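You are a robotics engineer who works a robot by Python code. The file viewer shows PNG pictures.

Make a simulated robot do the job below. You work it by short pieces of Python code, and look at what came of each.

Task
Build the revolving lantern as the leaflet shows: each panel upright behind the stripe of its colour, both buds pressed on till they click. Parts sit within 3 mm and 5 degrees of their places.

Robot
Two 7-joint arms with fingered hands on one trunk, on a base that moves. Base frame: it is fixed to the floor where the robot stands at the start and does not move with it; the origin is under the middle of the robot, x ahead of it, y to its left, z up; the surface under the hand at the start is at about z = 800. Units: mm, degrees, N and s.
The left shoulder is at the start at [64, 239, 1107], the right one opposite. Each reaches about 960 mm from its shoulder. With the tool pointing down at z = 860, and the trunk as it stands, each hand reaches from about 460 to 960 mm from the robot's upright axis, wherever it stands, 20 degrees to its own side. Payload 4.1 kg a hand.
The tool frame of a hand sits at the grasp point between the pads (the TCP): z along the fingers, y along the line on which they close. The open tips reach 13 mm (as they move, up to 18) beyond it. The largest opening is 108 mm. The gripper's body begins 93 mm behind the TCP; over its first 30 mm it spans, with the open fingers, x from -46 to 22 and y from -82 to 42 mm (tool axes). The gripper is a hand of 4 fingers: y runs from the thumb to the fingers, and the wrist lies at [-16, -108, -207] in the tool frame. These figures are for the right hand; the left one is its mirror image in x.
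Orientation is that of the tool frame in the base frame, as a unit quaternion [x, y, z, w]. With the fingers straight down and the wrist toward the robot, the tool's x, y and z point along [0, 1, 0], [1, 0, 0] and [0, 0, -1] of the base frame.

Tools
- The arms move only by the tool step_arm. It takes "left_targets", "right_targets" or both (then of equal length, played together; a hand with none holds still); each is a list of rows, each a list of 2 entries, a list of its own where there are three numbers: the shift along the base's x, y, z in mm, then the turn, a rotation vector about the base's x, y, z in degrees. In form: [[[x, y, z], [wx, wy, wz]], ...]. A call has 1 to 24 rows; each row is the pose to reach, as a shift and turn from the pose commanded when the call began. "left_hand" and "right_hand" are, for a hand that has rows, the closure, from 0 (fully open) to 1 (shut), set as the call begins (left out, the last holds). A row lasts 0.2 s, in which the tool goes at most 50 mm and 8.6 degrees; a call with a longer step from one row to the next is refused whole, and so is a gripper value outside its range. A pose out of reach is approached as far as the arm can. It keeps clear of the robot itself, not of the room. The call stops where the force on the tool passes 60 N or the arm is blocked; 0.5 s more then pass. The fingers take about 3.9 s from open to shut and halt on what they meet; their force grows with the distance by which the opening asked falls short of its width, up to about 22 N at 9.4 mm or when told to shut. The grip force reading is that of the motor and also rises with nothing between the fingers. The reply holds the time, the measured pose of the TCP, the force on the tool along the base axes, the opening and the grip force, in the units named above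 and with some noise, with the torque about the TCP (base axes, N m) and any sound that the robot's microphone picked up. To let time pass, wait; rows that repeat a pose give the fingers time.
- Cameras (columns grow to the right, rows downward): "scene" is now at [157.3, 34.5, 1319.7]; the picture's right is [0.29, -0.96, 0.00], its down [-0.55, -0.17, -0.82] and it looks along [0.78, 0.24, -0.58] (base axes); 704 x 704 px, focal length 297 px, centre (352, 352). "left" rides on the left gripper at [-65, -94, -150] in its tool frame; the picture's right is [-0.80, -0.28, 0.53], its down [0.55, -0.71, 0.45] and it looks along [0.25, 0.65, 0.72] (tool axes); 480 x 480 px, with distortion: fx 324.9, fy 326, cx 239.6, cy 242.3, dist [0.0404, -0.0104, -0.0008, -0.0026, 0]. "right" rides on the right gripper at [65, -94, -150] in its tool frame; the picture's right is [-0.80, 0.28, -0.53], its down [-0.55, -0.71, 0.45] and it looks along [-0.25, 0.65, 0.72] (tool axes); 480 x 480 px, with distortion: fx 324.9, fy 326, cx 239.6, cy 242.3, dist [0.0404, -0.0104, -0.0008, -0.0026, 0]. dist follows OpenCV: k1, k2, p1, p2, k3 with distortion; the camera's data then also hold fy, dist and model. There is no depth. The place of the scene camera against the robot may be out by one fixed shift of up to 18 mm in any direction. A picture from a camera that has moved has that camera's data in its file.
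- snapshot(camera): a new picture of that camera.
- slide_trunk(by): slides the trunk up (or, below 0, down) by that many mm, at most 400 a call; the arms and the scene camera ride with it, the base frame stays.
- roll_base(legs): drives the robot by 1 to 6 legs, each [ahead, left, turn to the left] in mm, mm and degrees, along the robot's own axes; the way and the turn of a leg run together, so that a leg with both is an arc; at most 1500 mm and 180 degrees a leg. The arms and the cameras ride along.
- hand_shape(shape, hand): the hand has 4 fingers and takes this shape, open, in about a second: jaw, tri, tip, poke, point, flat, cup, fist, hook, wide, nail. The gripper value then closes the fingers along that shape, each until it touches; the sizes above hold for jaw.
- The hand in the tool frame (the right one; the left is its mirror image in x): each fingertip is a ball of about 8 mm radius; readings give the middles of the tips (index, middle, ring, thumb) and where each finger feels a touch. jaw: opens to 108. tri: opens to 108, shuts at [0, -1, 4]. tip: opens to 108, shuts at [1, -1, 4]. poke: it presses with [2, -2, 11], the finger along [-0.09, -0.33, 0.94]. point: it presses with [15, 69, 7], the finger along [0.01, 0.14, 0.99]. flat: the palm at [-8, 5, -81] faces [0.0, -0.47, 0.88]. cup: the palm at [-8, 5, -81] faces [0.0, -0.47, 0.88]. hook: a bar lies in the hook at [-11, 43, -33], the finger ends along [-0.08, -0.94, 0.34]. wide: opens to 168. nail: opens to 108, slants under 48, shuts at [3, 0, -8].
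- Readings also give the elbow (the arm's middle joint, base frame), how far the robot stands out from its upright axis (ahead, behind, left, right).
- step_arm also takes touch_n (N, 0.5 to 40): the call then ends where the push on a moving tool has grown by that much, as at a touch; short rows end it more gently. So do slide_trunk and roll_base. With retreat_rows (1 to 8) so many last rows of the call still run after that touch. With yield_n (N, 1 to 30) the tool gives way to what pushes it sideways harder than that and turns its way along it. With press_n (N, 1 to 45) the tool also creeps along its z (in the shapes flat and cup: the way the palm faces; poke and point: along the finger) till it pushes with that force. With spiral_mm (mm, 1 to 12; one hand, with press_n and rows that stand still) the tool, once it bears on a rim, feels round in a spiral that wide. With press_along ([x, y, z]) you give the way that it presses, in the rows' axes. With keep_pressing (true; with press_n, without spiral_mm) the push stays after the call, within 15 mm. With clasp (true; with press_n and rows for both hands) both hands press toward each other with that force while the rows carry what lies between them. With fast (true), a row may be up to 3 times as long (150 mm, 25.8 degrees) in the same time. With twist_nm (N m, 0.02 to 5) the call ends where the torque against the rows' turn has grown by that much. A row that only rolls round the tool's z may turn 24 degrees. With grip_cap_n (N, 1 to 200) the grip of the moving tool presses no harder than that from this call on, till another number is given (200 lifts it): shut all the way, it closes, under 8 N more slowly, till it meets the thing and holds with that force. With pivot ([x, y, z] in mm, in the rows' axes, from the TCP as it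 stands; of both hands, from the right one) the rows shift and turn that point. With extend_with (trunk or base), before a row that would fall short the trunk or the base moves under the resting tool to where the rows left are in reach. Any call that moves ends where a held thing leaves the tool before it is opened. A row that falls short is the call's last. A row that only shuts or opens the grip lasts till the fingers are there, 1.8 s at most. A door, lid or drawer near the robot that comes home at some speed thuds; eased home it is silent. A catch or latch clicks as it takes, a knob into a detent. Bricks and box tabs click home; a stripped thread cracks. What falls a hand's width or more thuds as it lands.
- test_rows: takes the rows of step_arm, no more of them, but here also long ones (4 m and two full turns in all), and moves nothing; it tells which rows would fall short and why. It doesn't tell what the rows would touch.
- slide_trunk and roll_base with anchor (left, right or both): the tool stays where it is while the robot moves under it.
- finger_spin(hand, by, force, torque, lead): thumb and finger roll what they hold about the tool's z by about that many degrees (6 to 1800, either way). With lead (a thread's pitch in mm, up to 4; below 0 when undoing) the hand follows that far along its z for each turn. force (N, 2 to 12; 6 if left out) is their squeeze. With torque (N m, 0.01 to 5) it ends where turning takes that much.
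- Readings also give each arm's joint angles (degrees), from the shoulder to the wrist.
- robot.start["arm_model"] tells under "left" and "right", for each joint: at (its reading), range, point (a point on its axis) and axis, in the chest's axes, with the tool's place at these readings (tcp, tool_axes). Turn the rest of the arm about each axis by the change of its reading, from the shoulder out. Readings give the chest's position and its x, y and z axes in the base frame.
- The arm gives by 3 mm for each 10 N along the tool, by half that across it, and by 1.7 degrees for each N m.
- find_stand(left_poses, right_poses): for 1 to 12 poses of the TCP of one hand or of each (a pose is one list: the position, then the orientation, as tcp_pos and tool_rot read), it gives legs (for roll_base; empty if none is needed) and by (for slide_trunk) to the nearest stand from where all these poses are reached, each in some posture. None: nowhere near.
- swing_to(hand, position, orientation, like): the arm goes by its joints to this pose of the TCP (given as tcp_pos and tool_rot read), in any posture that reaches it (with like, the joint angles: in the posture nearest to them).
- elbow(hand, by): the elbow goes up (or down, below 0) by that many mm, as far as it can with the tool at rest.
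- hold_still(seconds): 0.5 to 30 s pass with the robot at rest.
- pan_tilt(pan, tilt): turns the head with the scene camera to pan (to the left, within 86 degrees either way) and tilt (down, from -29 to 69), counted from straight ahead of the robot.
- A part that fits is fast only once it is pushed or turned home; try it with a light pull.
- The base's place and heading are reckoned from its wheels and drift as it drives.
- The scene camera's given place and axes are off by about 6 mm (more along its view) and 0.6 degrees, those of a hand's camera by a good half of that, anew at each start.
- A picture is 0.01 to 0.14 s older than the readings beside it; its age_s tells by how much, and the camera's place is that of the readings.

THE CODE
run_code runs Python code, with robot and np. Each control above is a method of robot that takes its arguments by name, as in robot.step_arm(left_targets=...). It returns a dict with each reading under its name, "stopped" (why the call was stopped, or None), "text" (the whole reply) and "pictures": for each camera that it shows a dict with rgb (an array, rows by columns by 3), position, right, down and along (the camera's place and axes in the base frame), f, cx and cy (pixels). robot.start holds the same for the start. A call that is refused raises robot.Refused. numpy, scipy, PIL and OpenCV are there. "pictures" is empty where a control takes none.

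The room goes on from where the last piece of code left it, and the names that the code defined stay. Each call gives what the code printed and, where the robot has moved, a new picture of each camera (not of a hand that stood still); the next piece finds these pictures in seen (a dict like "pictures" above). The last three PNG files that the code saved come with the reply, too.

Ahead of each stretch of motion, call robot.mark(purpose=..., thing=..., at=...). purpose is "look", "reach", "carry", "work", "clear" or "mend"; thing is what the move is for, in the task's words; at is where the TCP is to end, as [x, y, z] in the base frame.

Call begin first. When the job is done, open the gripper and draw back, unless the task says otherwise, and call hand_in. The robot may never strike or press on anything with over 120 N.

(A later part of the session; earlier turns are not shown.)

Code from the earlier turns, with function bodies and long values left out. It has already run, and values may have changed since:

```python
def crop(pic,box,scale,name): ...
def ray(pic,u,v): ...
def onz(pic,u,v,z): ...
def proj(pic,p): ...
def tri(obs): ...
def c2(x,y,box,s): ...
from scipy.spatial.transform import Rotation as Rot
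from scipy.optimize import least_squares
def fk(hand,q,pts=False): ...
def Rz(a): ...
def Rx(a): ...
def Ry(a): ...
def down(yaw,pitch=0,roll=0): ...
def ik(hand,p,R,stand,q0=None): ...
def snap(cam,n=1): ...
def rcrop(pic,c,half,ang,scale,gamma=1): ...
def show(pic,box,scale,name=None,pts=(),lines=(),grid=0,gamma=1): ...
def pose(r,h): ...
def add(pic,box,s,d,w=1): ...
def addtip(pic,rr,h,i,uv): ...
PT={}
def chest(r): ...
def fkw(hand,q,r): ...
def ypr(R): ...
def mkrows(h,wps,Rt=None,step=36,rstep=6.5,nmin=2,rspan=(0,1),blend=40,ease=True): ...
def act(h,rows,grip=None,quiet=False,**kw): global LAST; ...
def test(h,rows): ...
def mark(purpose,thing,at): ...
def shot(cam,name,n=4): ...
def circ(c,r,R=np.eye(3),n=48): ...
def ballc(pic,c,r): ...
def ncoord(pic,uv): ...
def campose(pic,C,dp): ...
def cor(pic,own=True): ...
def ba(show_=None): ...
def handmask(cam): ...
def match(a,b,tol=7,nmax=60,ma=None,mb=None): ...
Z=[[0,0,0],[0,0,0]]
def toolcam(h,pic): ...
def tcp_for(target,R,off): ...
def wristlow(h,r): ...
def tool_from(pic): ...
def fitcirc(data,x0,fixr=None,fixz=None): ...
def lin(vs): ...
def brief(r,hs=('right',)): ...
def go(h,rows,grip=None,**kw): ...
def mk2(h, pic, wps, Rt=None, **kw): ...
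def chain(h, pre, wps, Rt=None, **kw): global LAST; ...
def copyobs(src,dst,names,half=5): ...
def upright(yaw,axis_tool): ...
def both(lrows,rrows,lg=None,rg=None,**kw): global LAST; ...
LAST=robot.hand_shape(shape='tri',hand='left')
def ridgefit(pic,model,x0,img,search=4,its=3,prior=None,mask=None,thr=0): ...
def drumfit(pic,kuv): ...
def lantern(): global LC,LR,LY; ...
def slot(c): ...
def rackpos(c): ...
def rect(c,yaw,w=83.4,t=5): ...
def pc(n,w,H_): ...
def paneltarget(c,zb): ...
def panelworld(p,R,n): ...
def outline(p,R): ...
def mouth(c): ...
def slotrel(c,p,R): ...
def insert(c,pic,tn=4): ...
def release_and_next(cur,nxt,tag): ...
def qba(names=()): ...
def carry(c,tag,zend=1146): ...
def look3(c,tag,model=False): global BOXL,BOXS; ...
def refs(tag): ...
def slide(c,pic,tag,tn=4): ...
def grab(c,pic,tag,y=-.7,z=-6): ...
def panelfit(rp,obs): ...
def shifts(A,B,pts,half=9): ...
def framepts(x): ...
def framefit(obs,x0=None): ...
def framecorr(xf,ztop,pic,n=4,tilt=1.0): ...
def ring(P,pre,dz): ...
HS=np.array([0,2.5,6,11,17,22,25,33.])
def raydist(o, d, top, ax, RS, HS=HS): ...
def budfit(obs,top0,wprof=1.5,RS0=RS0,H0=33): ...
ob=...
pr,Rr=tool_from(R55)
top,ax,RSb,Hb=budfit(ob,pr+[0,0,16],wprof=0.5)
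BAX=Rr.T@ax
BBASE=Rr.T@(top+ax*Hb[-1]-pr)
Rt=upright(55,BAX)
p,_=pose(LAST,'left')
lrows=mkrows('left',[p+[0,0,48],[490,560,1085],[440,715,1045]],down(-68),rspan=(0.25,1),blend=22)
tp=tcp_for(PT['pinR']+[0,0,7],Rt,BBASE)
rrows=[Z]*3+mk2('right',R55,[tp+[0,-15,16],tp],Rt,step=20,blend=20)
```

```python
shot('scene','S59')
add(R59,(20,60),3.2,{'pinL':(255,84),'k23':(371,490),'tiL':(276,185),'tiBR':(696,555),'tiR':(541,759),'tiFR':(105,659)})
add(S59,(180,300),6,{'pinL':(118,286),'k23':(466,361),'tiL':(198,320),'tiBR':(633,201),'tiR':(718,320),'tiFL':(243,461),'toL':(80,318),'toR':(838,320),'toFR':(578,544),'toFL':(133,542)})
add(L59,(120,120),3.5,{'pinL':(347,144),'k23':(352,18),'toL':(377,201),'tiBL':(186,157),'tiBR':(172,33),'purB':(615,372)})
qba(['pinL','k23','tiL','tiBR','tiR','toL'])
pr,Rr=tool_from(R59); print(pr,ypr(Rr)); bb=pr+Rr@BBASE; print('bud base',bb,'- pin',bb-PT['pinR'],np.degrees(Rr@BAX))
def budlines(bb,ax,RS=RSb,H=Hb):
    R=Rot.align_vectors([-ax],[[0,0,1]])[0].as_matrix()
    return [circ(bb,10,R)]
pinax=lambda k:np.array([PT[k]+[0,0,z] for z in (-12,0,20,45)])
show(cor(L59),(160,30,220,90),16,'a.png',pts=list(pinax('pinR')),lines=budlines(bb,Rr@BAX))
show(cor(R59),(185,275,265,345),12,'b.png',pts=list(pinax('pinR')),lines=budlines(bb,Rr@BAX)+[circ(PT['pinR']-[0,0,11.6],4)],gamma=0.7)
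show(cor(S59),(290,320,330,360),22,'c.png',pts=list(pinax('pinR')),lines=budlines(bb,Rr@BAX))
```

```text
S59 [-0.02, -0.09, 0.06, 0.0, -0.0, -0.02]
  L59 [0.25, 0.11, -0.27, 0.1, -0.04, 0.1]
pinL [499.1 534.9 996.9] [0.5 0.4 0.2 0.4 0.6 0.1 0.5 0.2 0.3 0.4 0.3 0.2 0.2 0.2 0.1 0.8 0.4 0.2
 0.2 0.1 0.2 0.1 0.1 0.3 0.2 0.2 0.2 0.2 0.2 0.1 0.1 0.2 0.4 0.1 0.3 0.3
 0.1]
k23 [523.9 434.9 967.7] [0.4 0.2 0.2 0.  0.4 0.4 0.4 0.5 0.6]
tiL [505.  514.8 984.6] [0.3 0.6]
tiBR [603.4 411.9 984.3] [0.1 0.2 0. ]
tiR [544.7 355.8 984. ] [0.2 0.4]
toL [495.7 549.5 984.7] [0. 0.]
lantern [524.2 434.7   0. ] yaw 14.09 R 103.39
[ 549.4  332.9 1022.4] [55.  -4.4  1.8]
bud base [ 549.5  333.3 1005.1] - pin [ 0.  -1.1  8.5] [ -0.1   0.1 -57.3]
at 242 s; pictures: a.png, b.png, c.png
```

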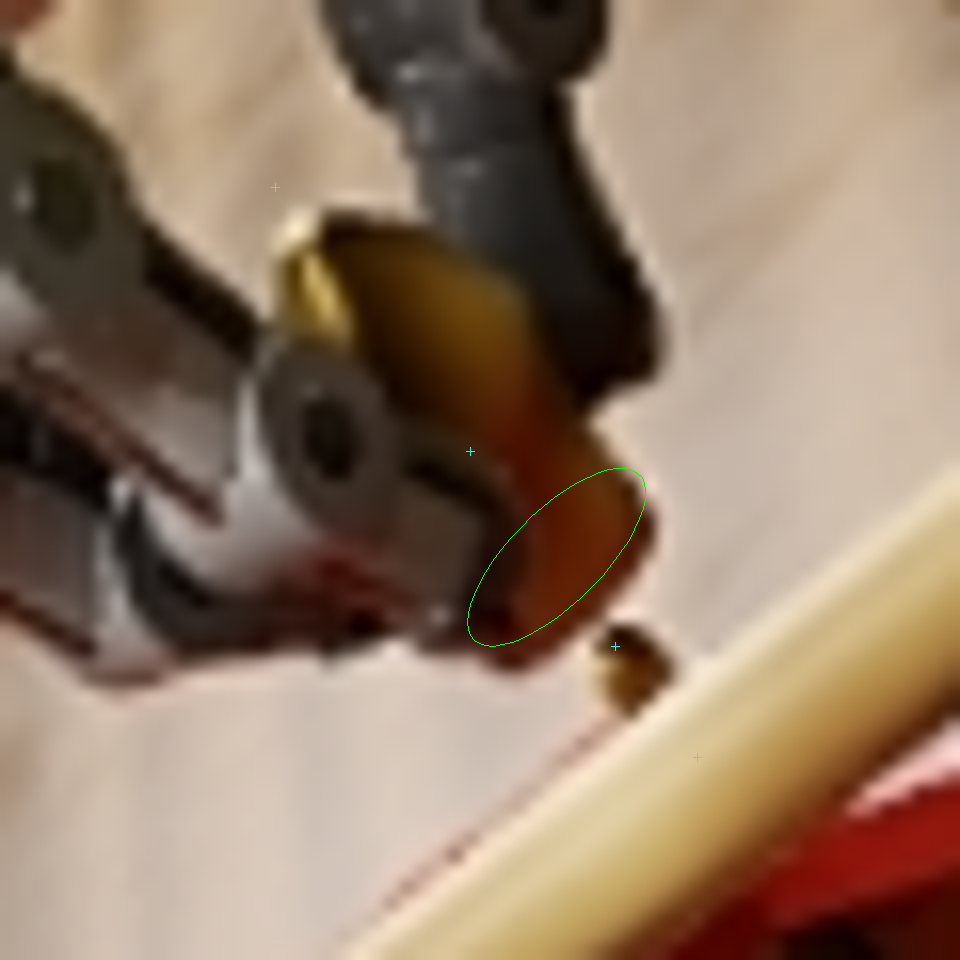

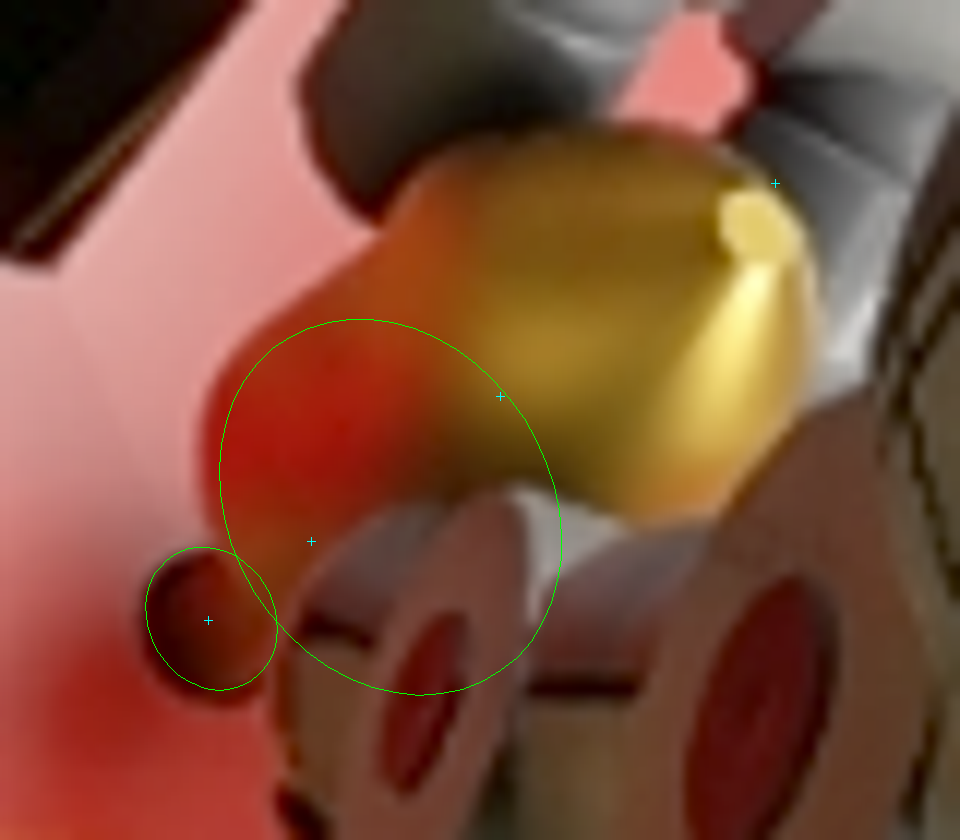

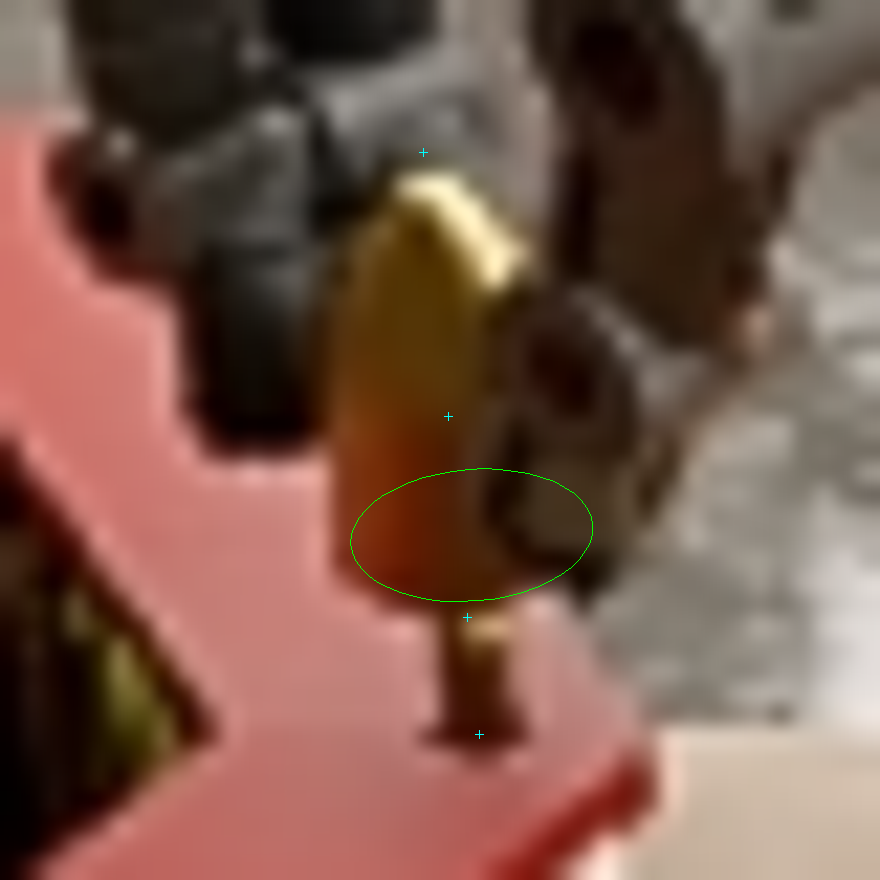

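```python
p,_=pose(LAST,'right')
mark('carry','bud',p+[0,0.6,-20])
r=act('right',lin([[0.1,0.6,-z] for z in (2,5,8,10.5,13,15,17,18.5,20)]),touch_n=4)
shot('left','L60');shot('right','R60');shot('scene','S60')
def same(ref,pic):
    a=dict(cor(ref))
    for k in pic:
        if isinstance(pic[k],np.ndarray) and pic[k].ndim==3: a[k]=pic[k]
    return a
add(R60,(0,0),1,{})
show(same(L59,L60),(160,30,220,90),16,'a.png',pts=list(pinax('pinR')))
show(R60,(20,60,320,400),3.2,'b.png')
show(same(S59,S60),(290,320,330,360),22,'c.png',pts=list(pinax('pinR')),lines=[circ(PT['pinR']-[0,0,11.6],11)])
print(r['text'][-300:])
```

```text
right t 244.5 p [ 550.7  334.3 1003.7] ypr [54.9 -4.3  1.9] F [0.5, -0.8, 1.2] T [-0.02, 0.03, 0.02] w 13.9 gf 15.9 stop stopped in row 9 (right hand): the force on the tool changed by as much as was asked; the commanded pose now lies on the row's line, as far along as the tool got
   tips [[9.6, 13.3, 3.7], [-9.7, 12.0, 2.6], [-27.5, -4.0, -71.1], [-0.5, -15.4, 3.2]] q [106.8, 43.7, -93.4, 114.7, 65.6, -45.9, 69.8] chest z 1100.3
    right_touch : [[6.8, 9.0, 3.0], [-5.4, 7.9, 2.6], None, [2.2, -8.9, 2.1]]
    heard : snap
1100.3]
chest axes: [[0.9689, 0.2475, -0.0043], [-0.2475, 0.9689, -0.0016], [0.0037, 0.0026, 1.0]]
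head pan, tilt: [0.1, 34.9]
heard: snap
stopped in row 9 (right hand): the force on the tool changed by as much as was asked; the commanded pose now lies on the row's line, as far along as the tool got
at 244 s; pictures: scene, right, a.png, b.png, c.png
```

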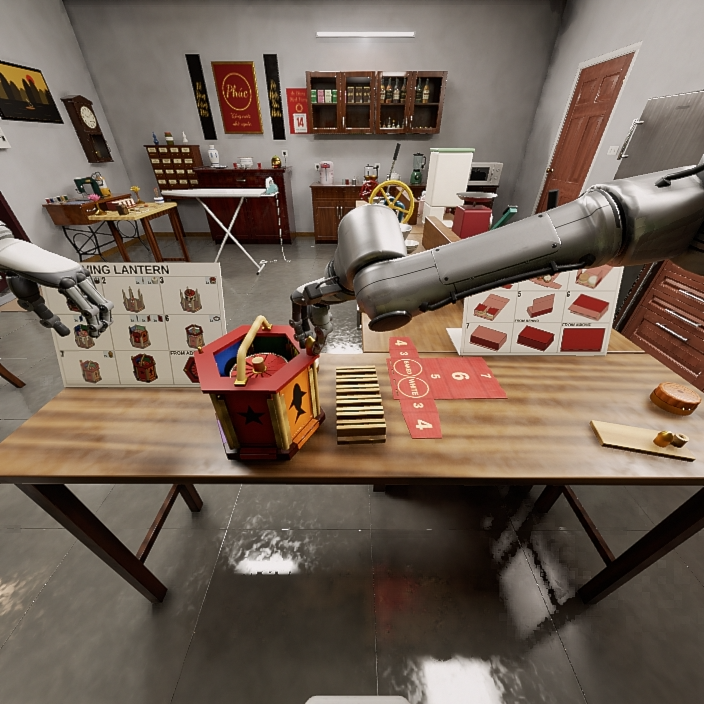

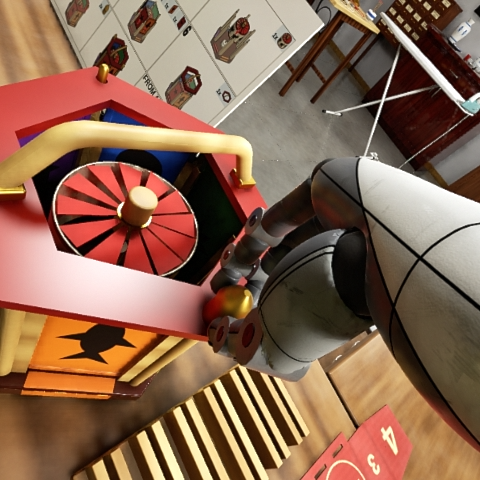

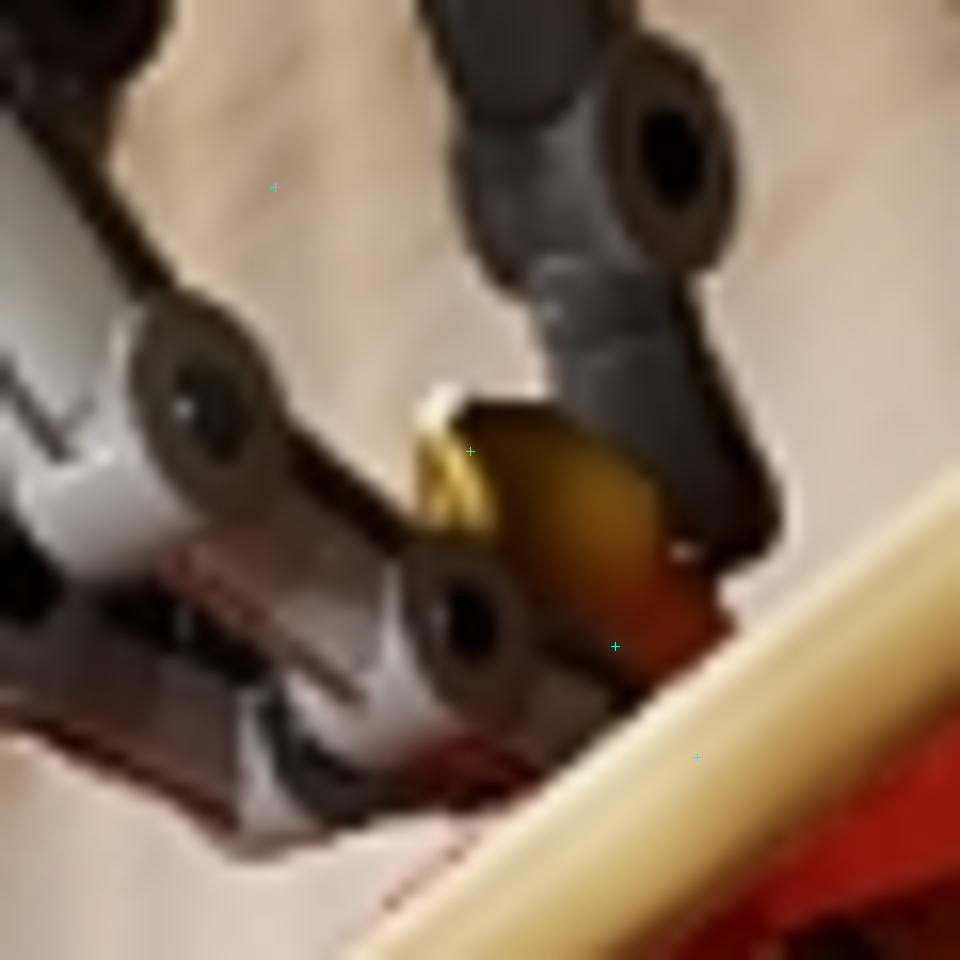

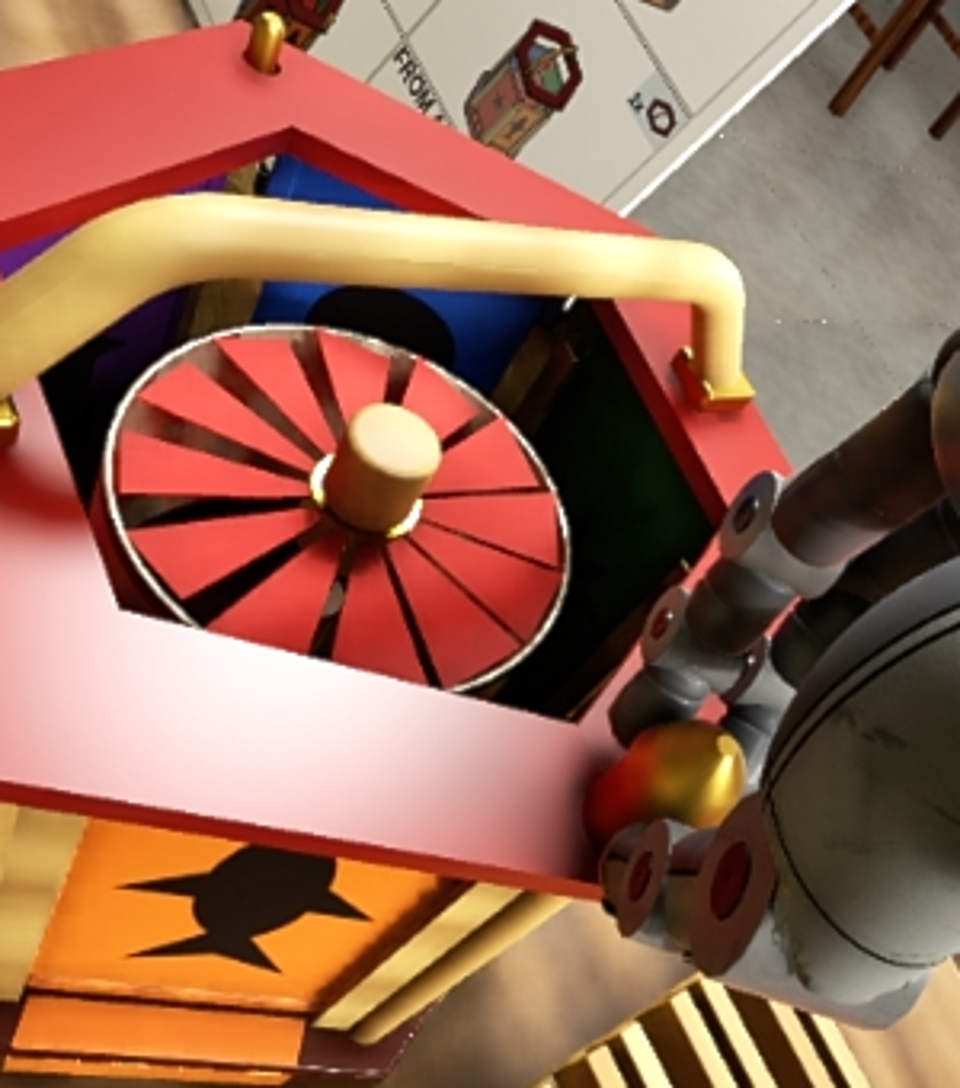

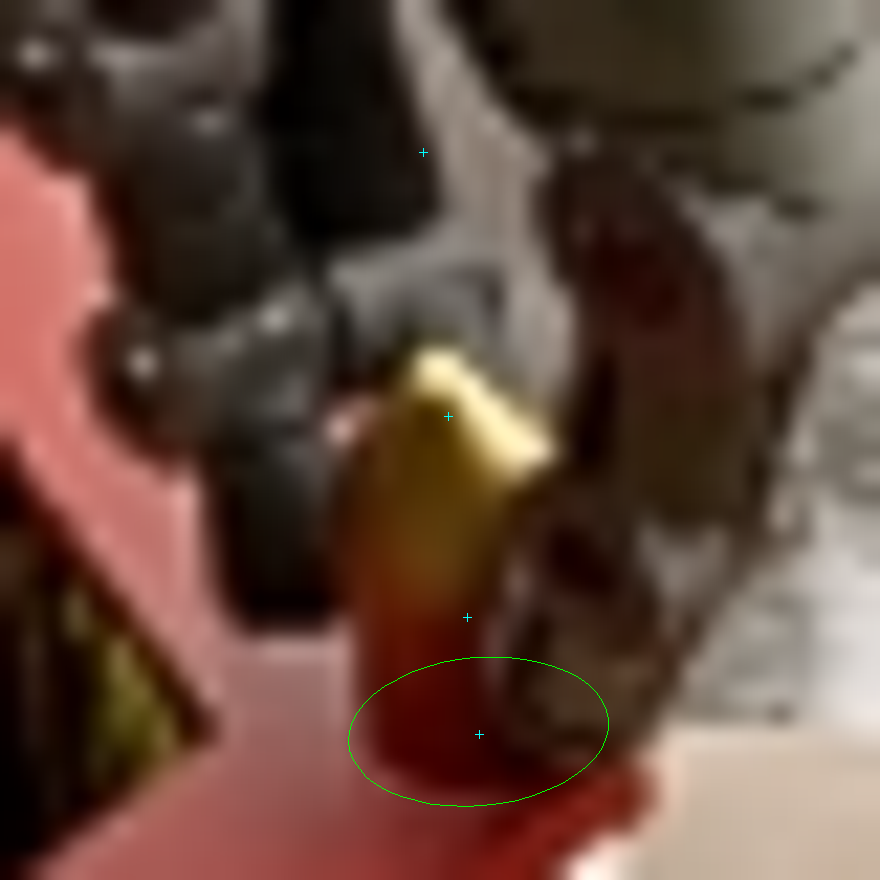

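```python
p,_=pose(LAST,'right')
mark('work','bud',p)
r=act('right',lin([[0,0,-1.0],[0,0,-1.5],[0,0,-1.5],[0,0,-1.5]]),press_n=8,press_along=[0,0,-1])
shot('left','L61a');shot('scene','S61a')
show(same(L59,L61a),(160,30,220,90),16,'a.png',pts=list(pinax('pinR')))
print(r['text'][-400:])
```

```text
right t 245.8 p [ 550.5  333.8 1002.9] ypr [55.  -4.7  1.8] F [-0.6, -3.3, 9.1] T [-0.03, 0.0, 0.04] w 13.8 gf 16.5 stop None
   tips [[9.6, 13.3, 3.7], [-9.8, 10.6, 4.0], [-27.5, -4.0, -71.1], [0.1, -14.8, 2.3]] q [106.4, 43.6, -93.3, 114.6, 65.0, -45.9, 70.1] chest z 1099.4
    left_mean force : [-0.03, -0.08, 0.19]
    right_mean force : [0.1, -2.79, 8.69]
    right_touch : [[7.6, 8.4, 2.9], [-6.4, 7.3, 3.6], None, [1.7, -9.0, 2.9]]
 -45.9, 70.1]
right_elbow: [482.8, -119.6, 1264.1]
right joints allow a turn about the tool's z of: [140.0, -200.0]
trunk travel left (down, up): [-607.0, 333.0]
robot x, y, heading: [-20.7, 99.2, 14.3]
stands out: [668.0, 289.0, 650.0, 406.0]
chest position: [-18.8, 101.1, 1099.4]
chest axes: [[0.9689, 0.2474, -0.0033], [-0.2474, 0.9689, -0.0012], [0.0029, 0.002, 1.0]]
head pan, tilt: [0.1, 34.9]
at 246 s; pictures: scene, a.png
```

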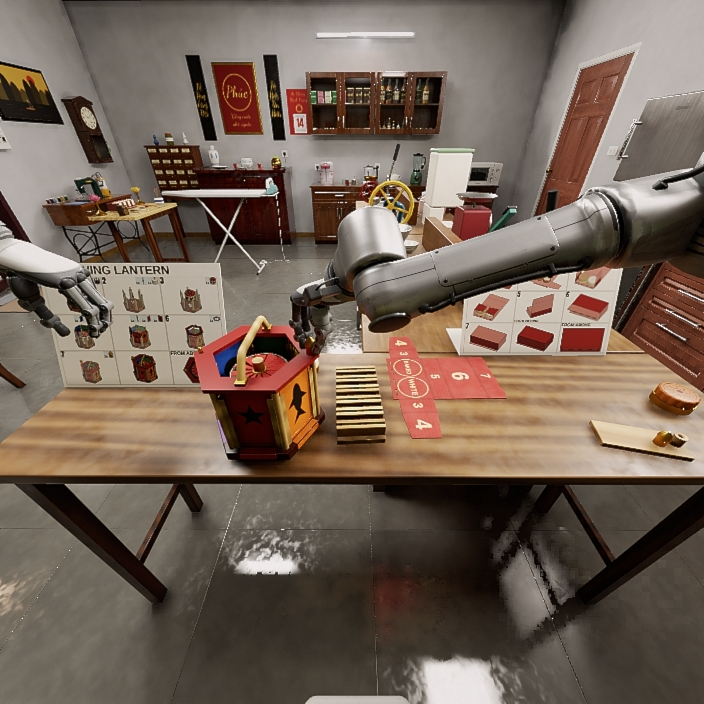

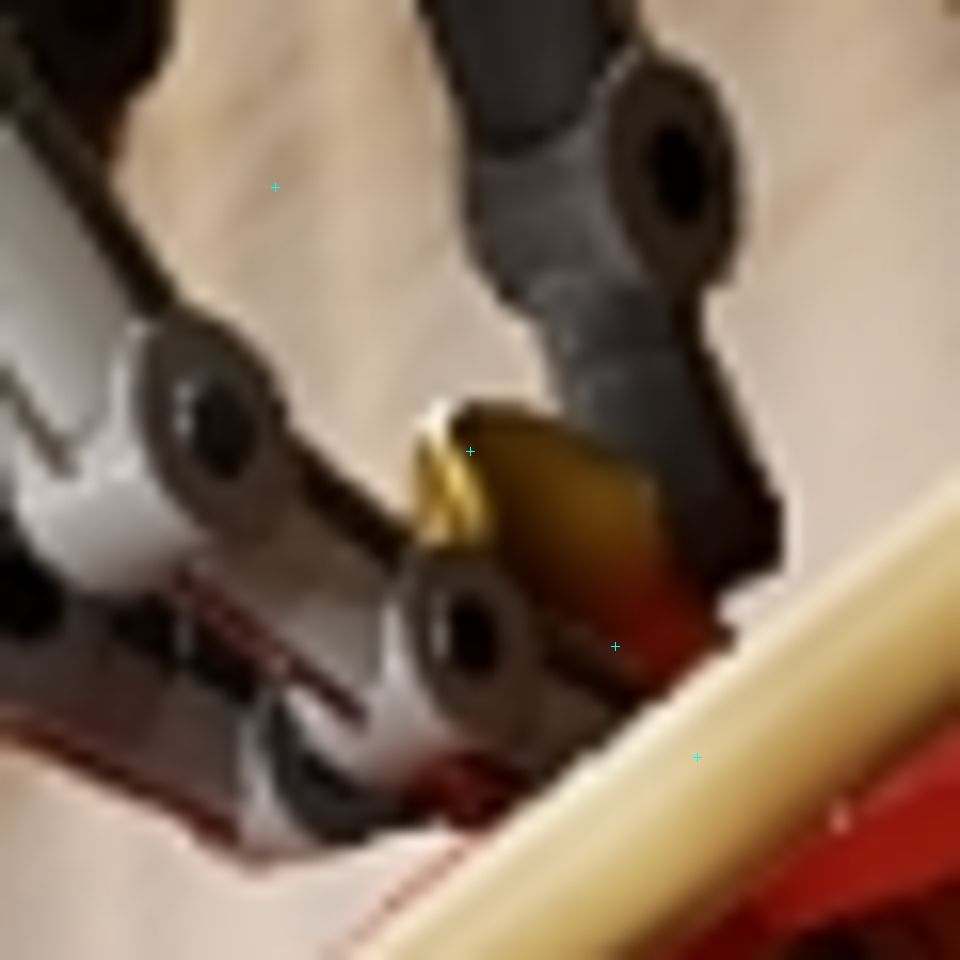

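```python
r=act('right',lin([[0,-0.1,1.2],[0,-0.2,2.2],[0,-0.3,3.0],[0,-0.3,3.0],[0,-0.3,3.0]]))
shot('left','L61');shot('scene','S61')
show(same(L59,L61),(160,30,220,90),16,'a.png',pts=list(pinax('pinR')))
```

```text
right t 247.3 p [ 550.6  333.7 1003.1] ypr [55.  -4.6  1.8] F [-1.0, -0.9, 2.5] T [-0.04, 0.01, 0.01] w 14.3 gf 15.7 stop None
   tips [[9.6, 13.3, 3.7], [-9.8, 10.6, 4.0], [-27.5, -4.0, -71.1], [0.1, -14.8, 2.3]] q [106.5, 43.7, -93.3, 114.7, 65.2, -45.9, 69.9] chest z 1100.9
    left_mean force : [0.07, -0.06, -0.09]
    right_mean force : [-0.31, -1.1, 3.59]
    right_touch : [[7.3, 9.5, 2.6], [-5.6, 7.0, 3.1], None, [2.2, -9.1, 1.5]]
at 247 s; pictures: scene, a.png
```

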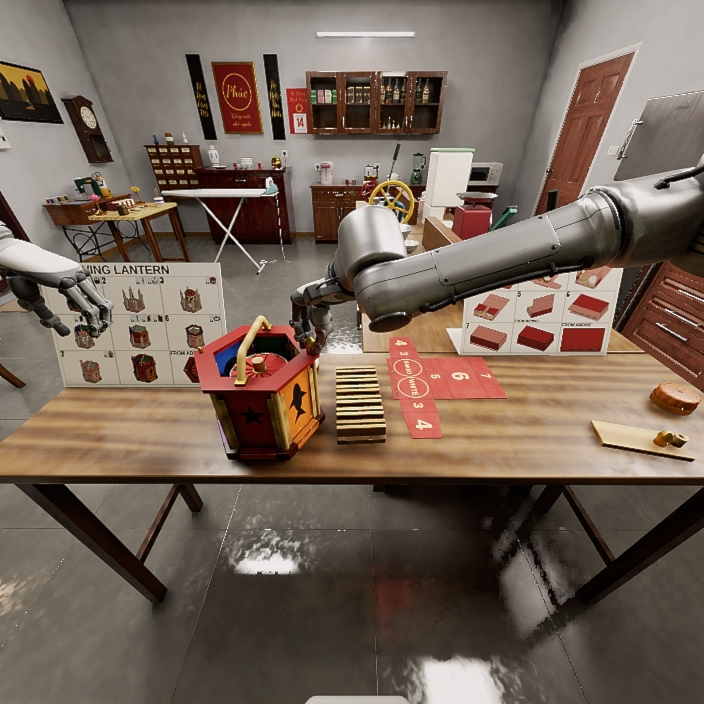

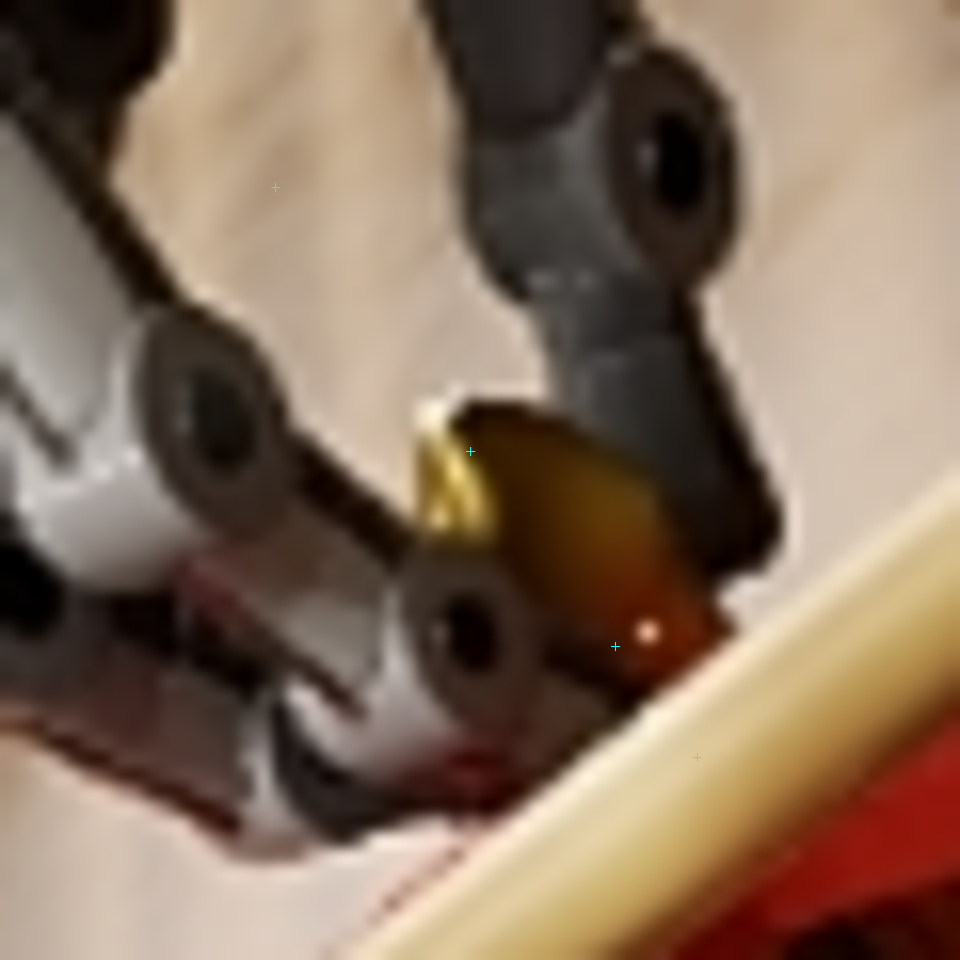

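```python
r=act('right',lin([[0,0,1.2],[0,0,2.2],[0,0,2.8],[0,0,2.8],[0,0,2.8]]))
shot('left','L62');shot('scene','S62')
show(same(L59,L62),(160,30,220,90),16,'a.png',pts=list(pinax('pinR')))
```

```text
right t 248.8 p [ 550.   333.2 1003.4] ypr [54.7 -4.3  2. ] F [1.7, -0.3, -4.0] T [0.02, 0.01, 0.0] w 13.4 gf 15.8 stop None
   tips [[11.0, 12.8, 4.1], [-9.7, 10.9, 4.5], [-27.5, -4.0, -71.1], [0.1, -14.8, 2.3]] q [106.6, 43.8, -93.2, 114.9, 65.4, -46.1, 70.0] chest z 1100.3
    left_mean force : [-0.07, 0.06, 0.14]
    right_mean force : [1.46, -0.44, -2.33]
    right_touch : [[8.2, 8.5, 2.7], [-6.6, 7.9, 2.8], None, [0.6, -8.8, 2.1]]
at 249 s; pictures: scene, a.png
```

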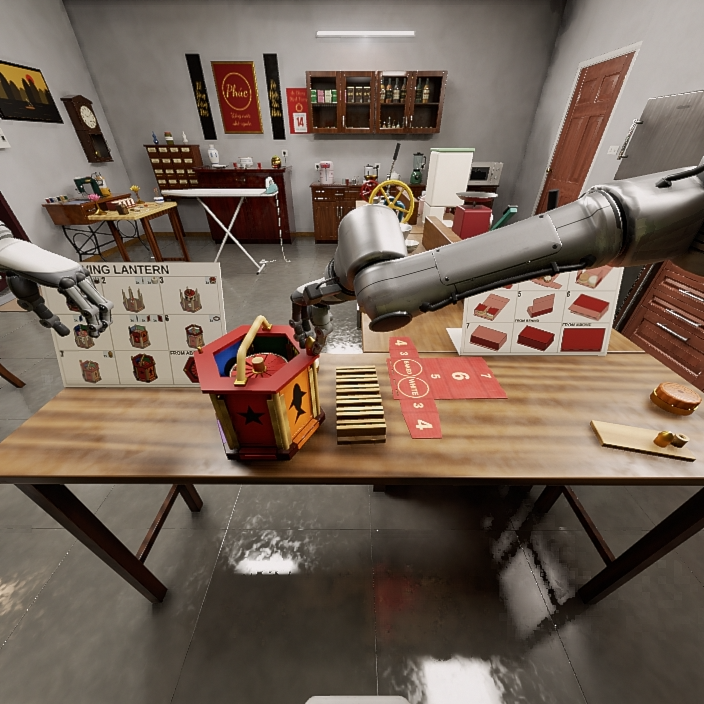

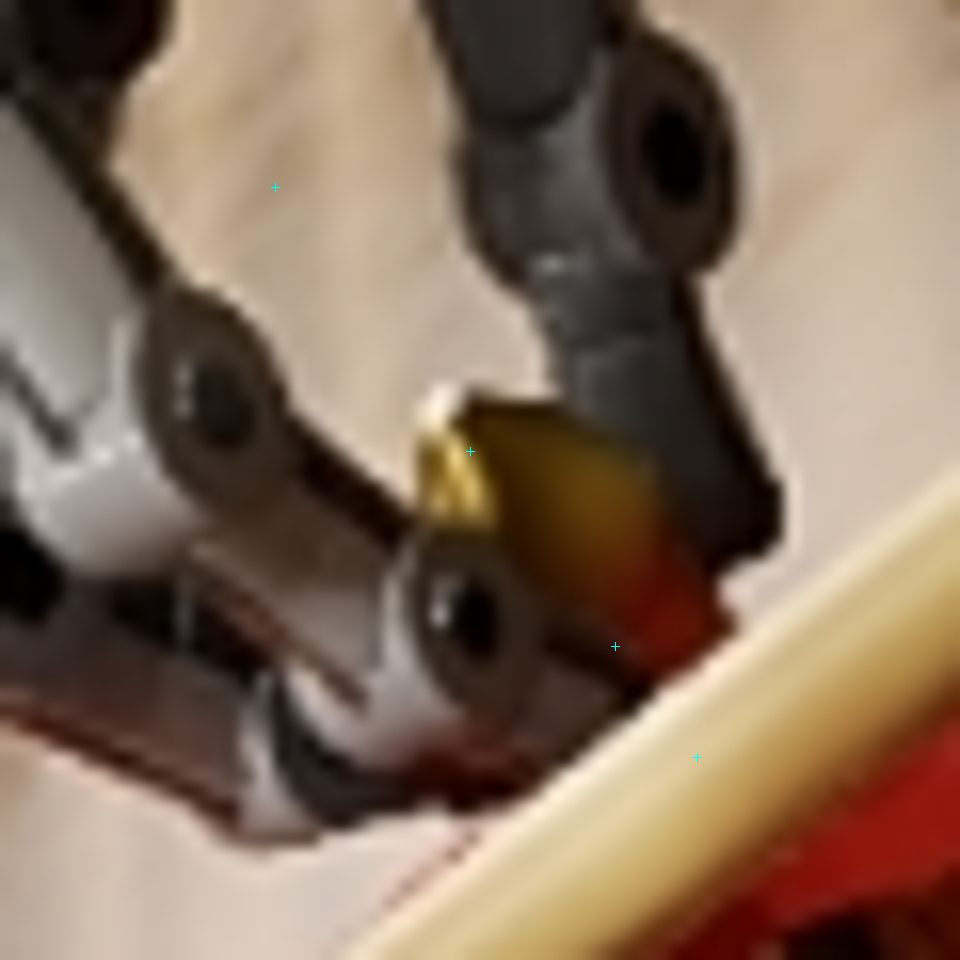

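```python
p,_=pose(LAST,'right')
mark('clear','bud',p+[0,0,50])
r=act('right',lin([[0.3,0,-1.4]]*4),grip=0.65)
b=PT['bud2']; R2_=down(20)
hp=tcp_for(b-[0,0,20],R2_,[0.3,-0.5,3.7]); hp[2]=878
p,_=pose(LAST,'right')
rows=mkrows('right',[p+[0,0,52],p+[10,-70,56],hp+[-6,50,40],hp],R2_,step=43,rspan=(0.12,0.92),blend=20)
print(len(rows)); print(np.round([x[0] for x in rows]))
print(robot.test_rows(right_targets=rows)['text'])
shot('right','R63'); show(R63,(20,60,320,400),3.2,'a.png')
```

```text
right t 250.1 p [ 550.5  335.2 1002.4] ypr [55.  -4.3  2. ] F [-0.2, 0.1, -0.4] T [0.01, 0.0, -0.03] w 37.5 gf 0.0 stop None
   tips [[9.3, 26.2, 3.9], [-8.8, 26.3, 3.9], [-26.6, -7.9, -61.9], [-1.4, -27.0, 3.4]] q [106.5, 43.6, -93.2, 114.7, 65.3, -46.0, 70.0] chest z 1100.5
    left_mean force : [-0.26, 0.24, 0.07]
    right_mean force : [0.55, -0.27, -0.23]
20
[[   0.    0.   17.]
 [   1.   -6.   48.]
 [   7.  -47.   55.]
 [  13.  -88.   52.]
 [  19. -128.   42.]
 [  25. -168.   32.]
 [  31. -209.   22.]
 [  37. -249.   12.]
 [  43. -289.    2.]
 [  49. -329.   -8.]
 [  55. -370.  -18.]
 [  61. -410.  -28.]
 [  67. -450.  -38.]
 [  73. -490.  -48.]
 [  79. -531.  -58.]
 [  85. -571.  -68.]
 [  91. -611.  -78.]
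 [  96. -649.  -93.]
 [ 100. -675. -114.]
 [ 101. -688. -124.]]
every row is in reach
right fingertips at the last pose, as now bent (base frame): [[672.0, -336.0, 874.0], [679.0, -354.0, 874.0], [653.0, -383.0, 940.0], [626.0, -366.0, 875.0]]
at 250 s; pictures: scene, right, a.png
```

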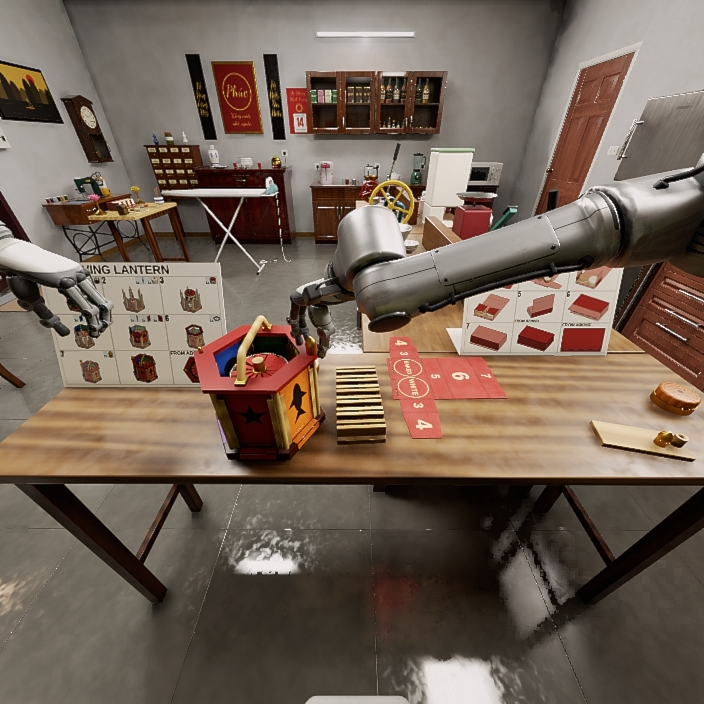

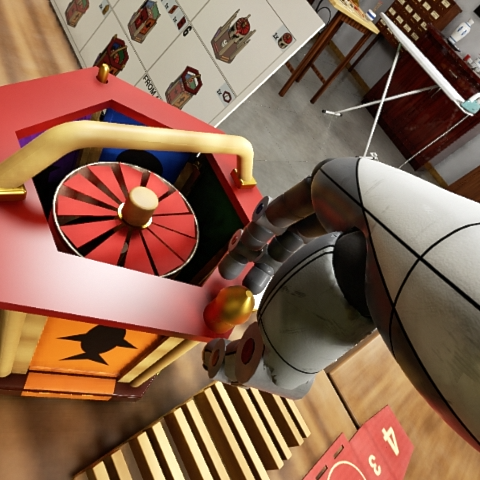

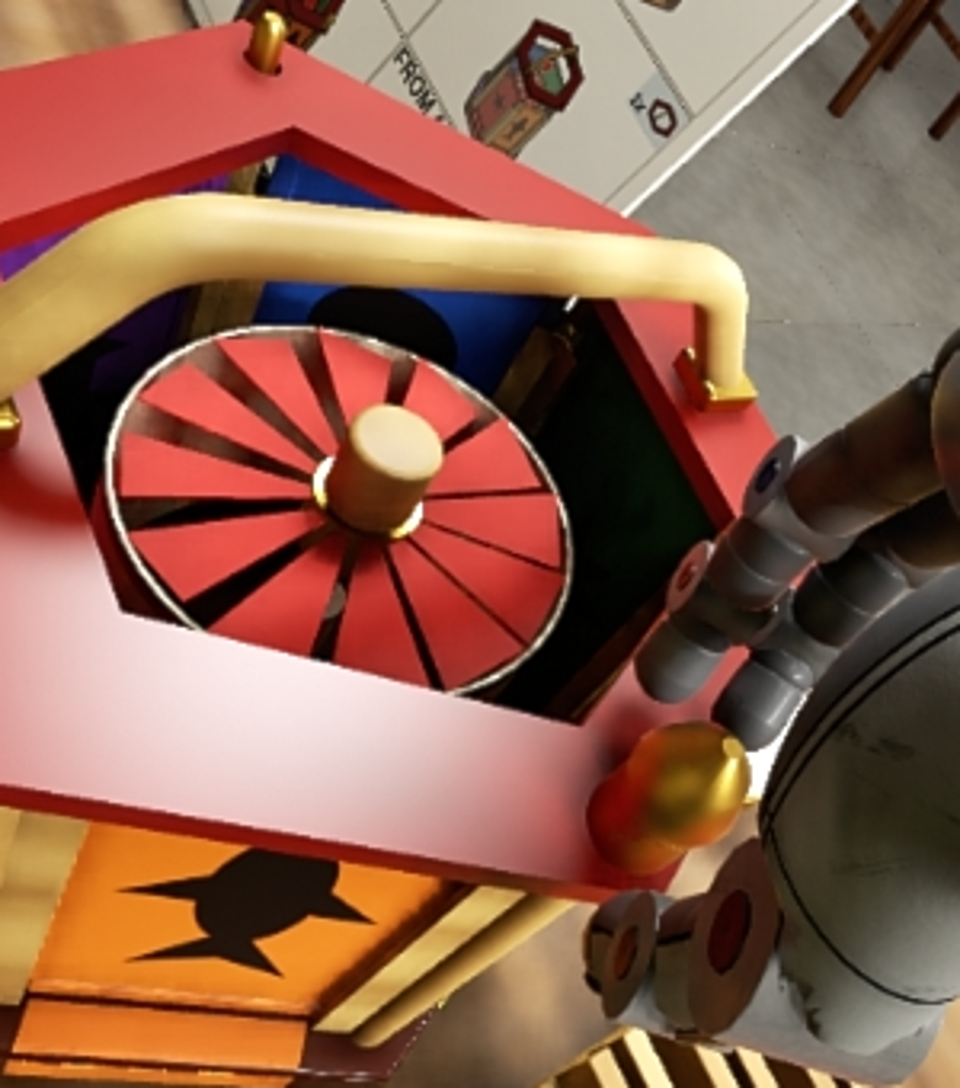

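```python
c=cor(S59); A=onz(c,461,355,802);B=onz(c,607,354,802); print(A,B)
assert min(A[0],B[0])>760
mark('reach','bud',hp)
r=act('right',rows)
shot('right','R64');shot('scene','S64');shot('left','L64')
show(cor(R64),(110,240,290,420),5,'a.png',pts=[PT['bud2'],PT['holder'],PT['trayFL'],PT['trayFR']])
show(same(L59,L64),(140,30,360,260),5,'b.png',pts=list(pinax('pinR'))+[PT['k23'],PT['pinL']])
show(same(S59,S64),(180,300,360,420),6,'c.png',pts=list(pinax('pinR'))+[PT['k23'],PT['pinL']])
```

```text
[886.8  14.6 802. ] [ 997.2 -399.   802. ]
right t 254.7 p [ 651.8 -357.2  879.1] ypr [20.   0.  -0.2] F [0.6, 0.5, -0.2] T [-0.03, -0.01, -0.01] w 39.5 gf 0.1 stop None
   tips [[9.3, 26.2, 3.9], [-9.3, 26.7, 4.0], [-27.1, -7.9, -59.4], [-1.4, -27.0, 3.4]] q [82.4, 108.1, -105.6, 109.0, 91.4, -26.6, 12.9] chest z 1101.2
at 255 s; pictures: scene, right, a.png, b.png, c.png
```

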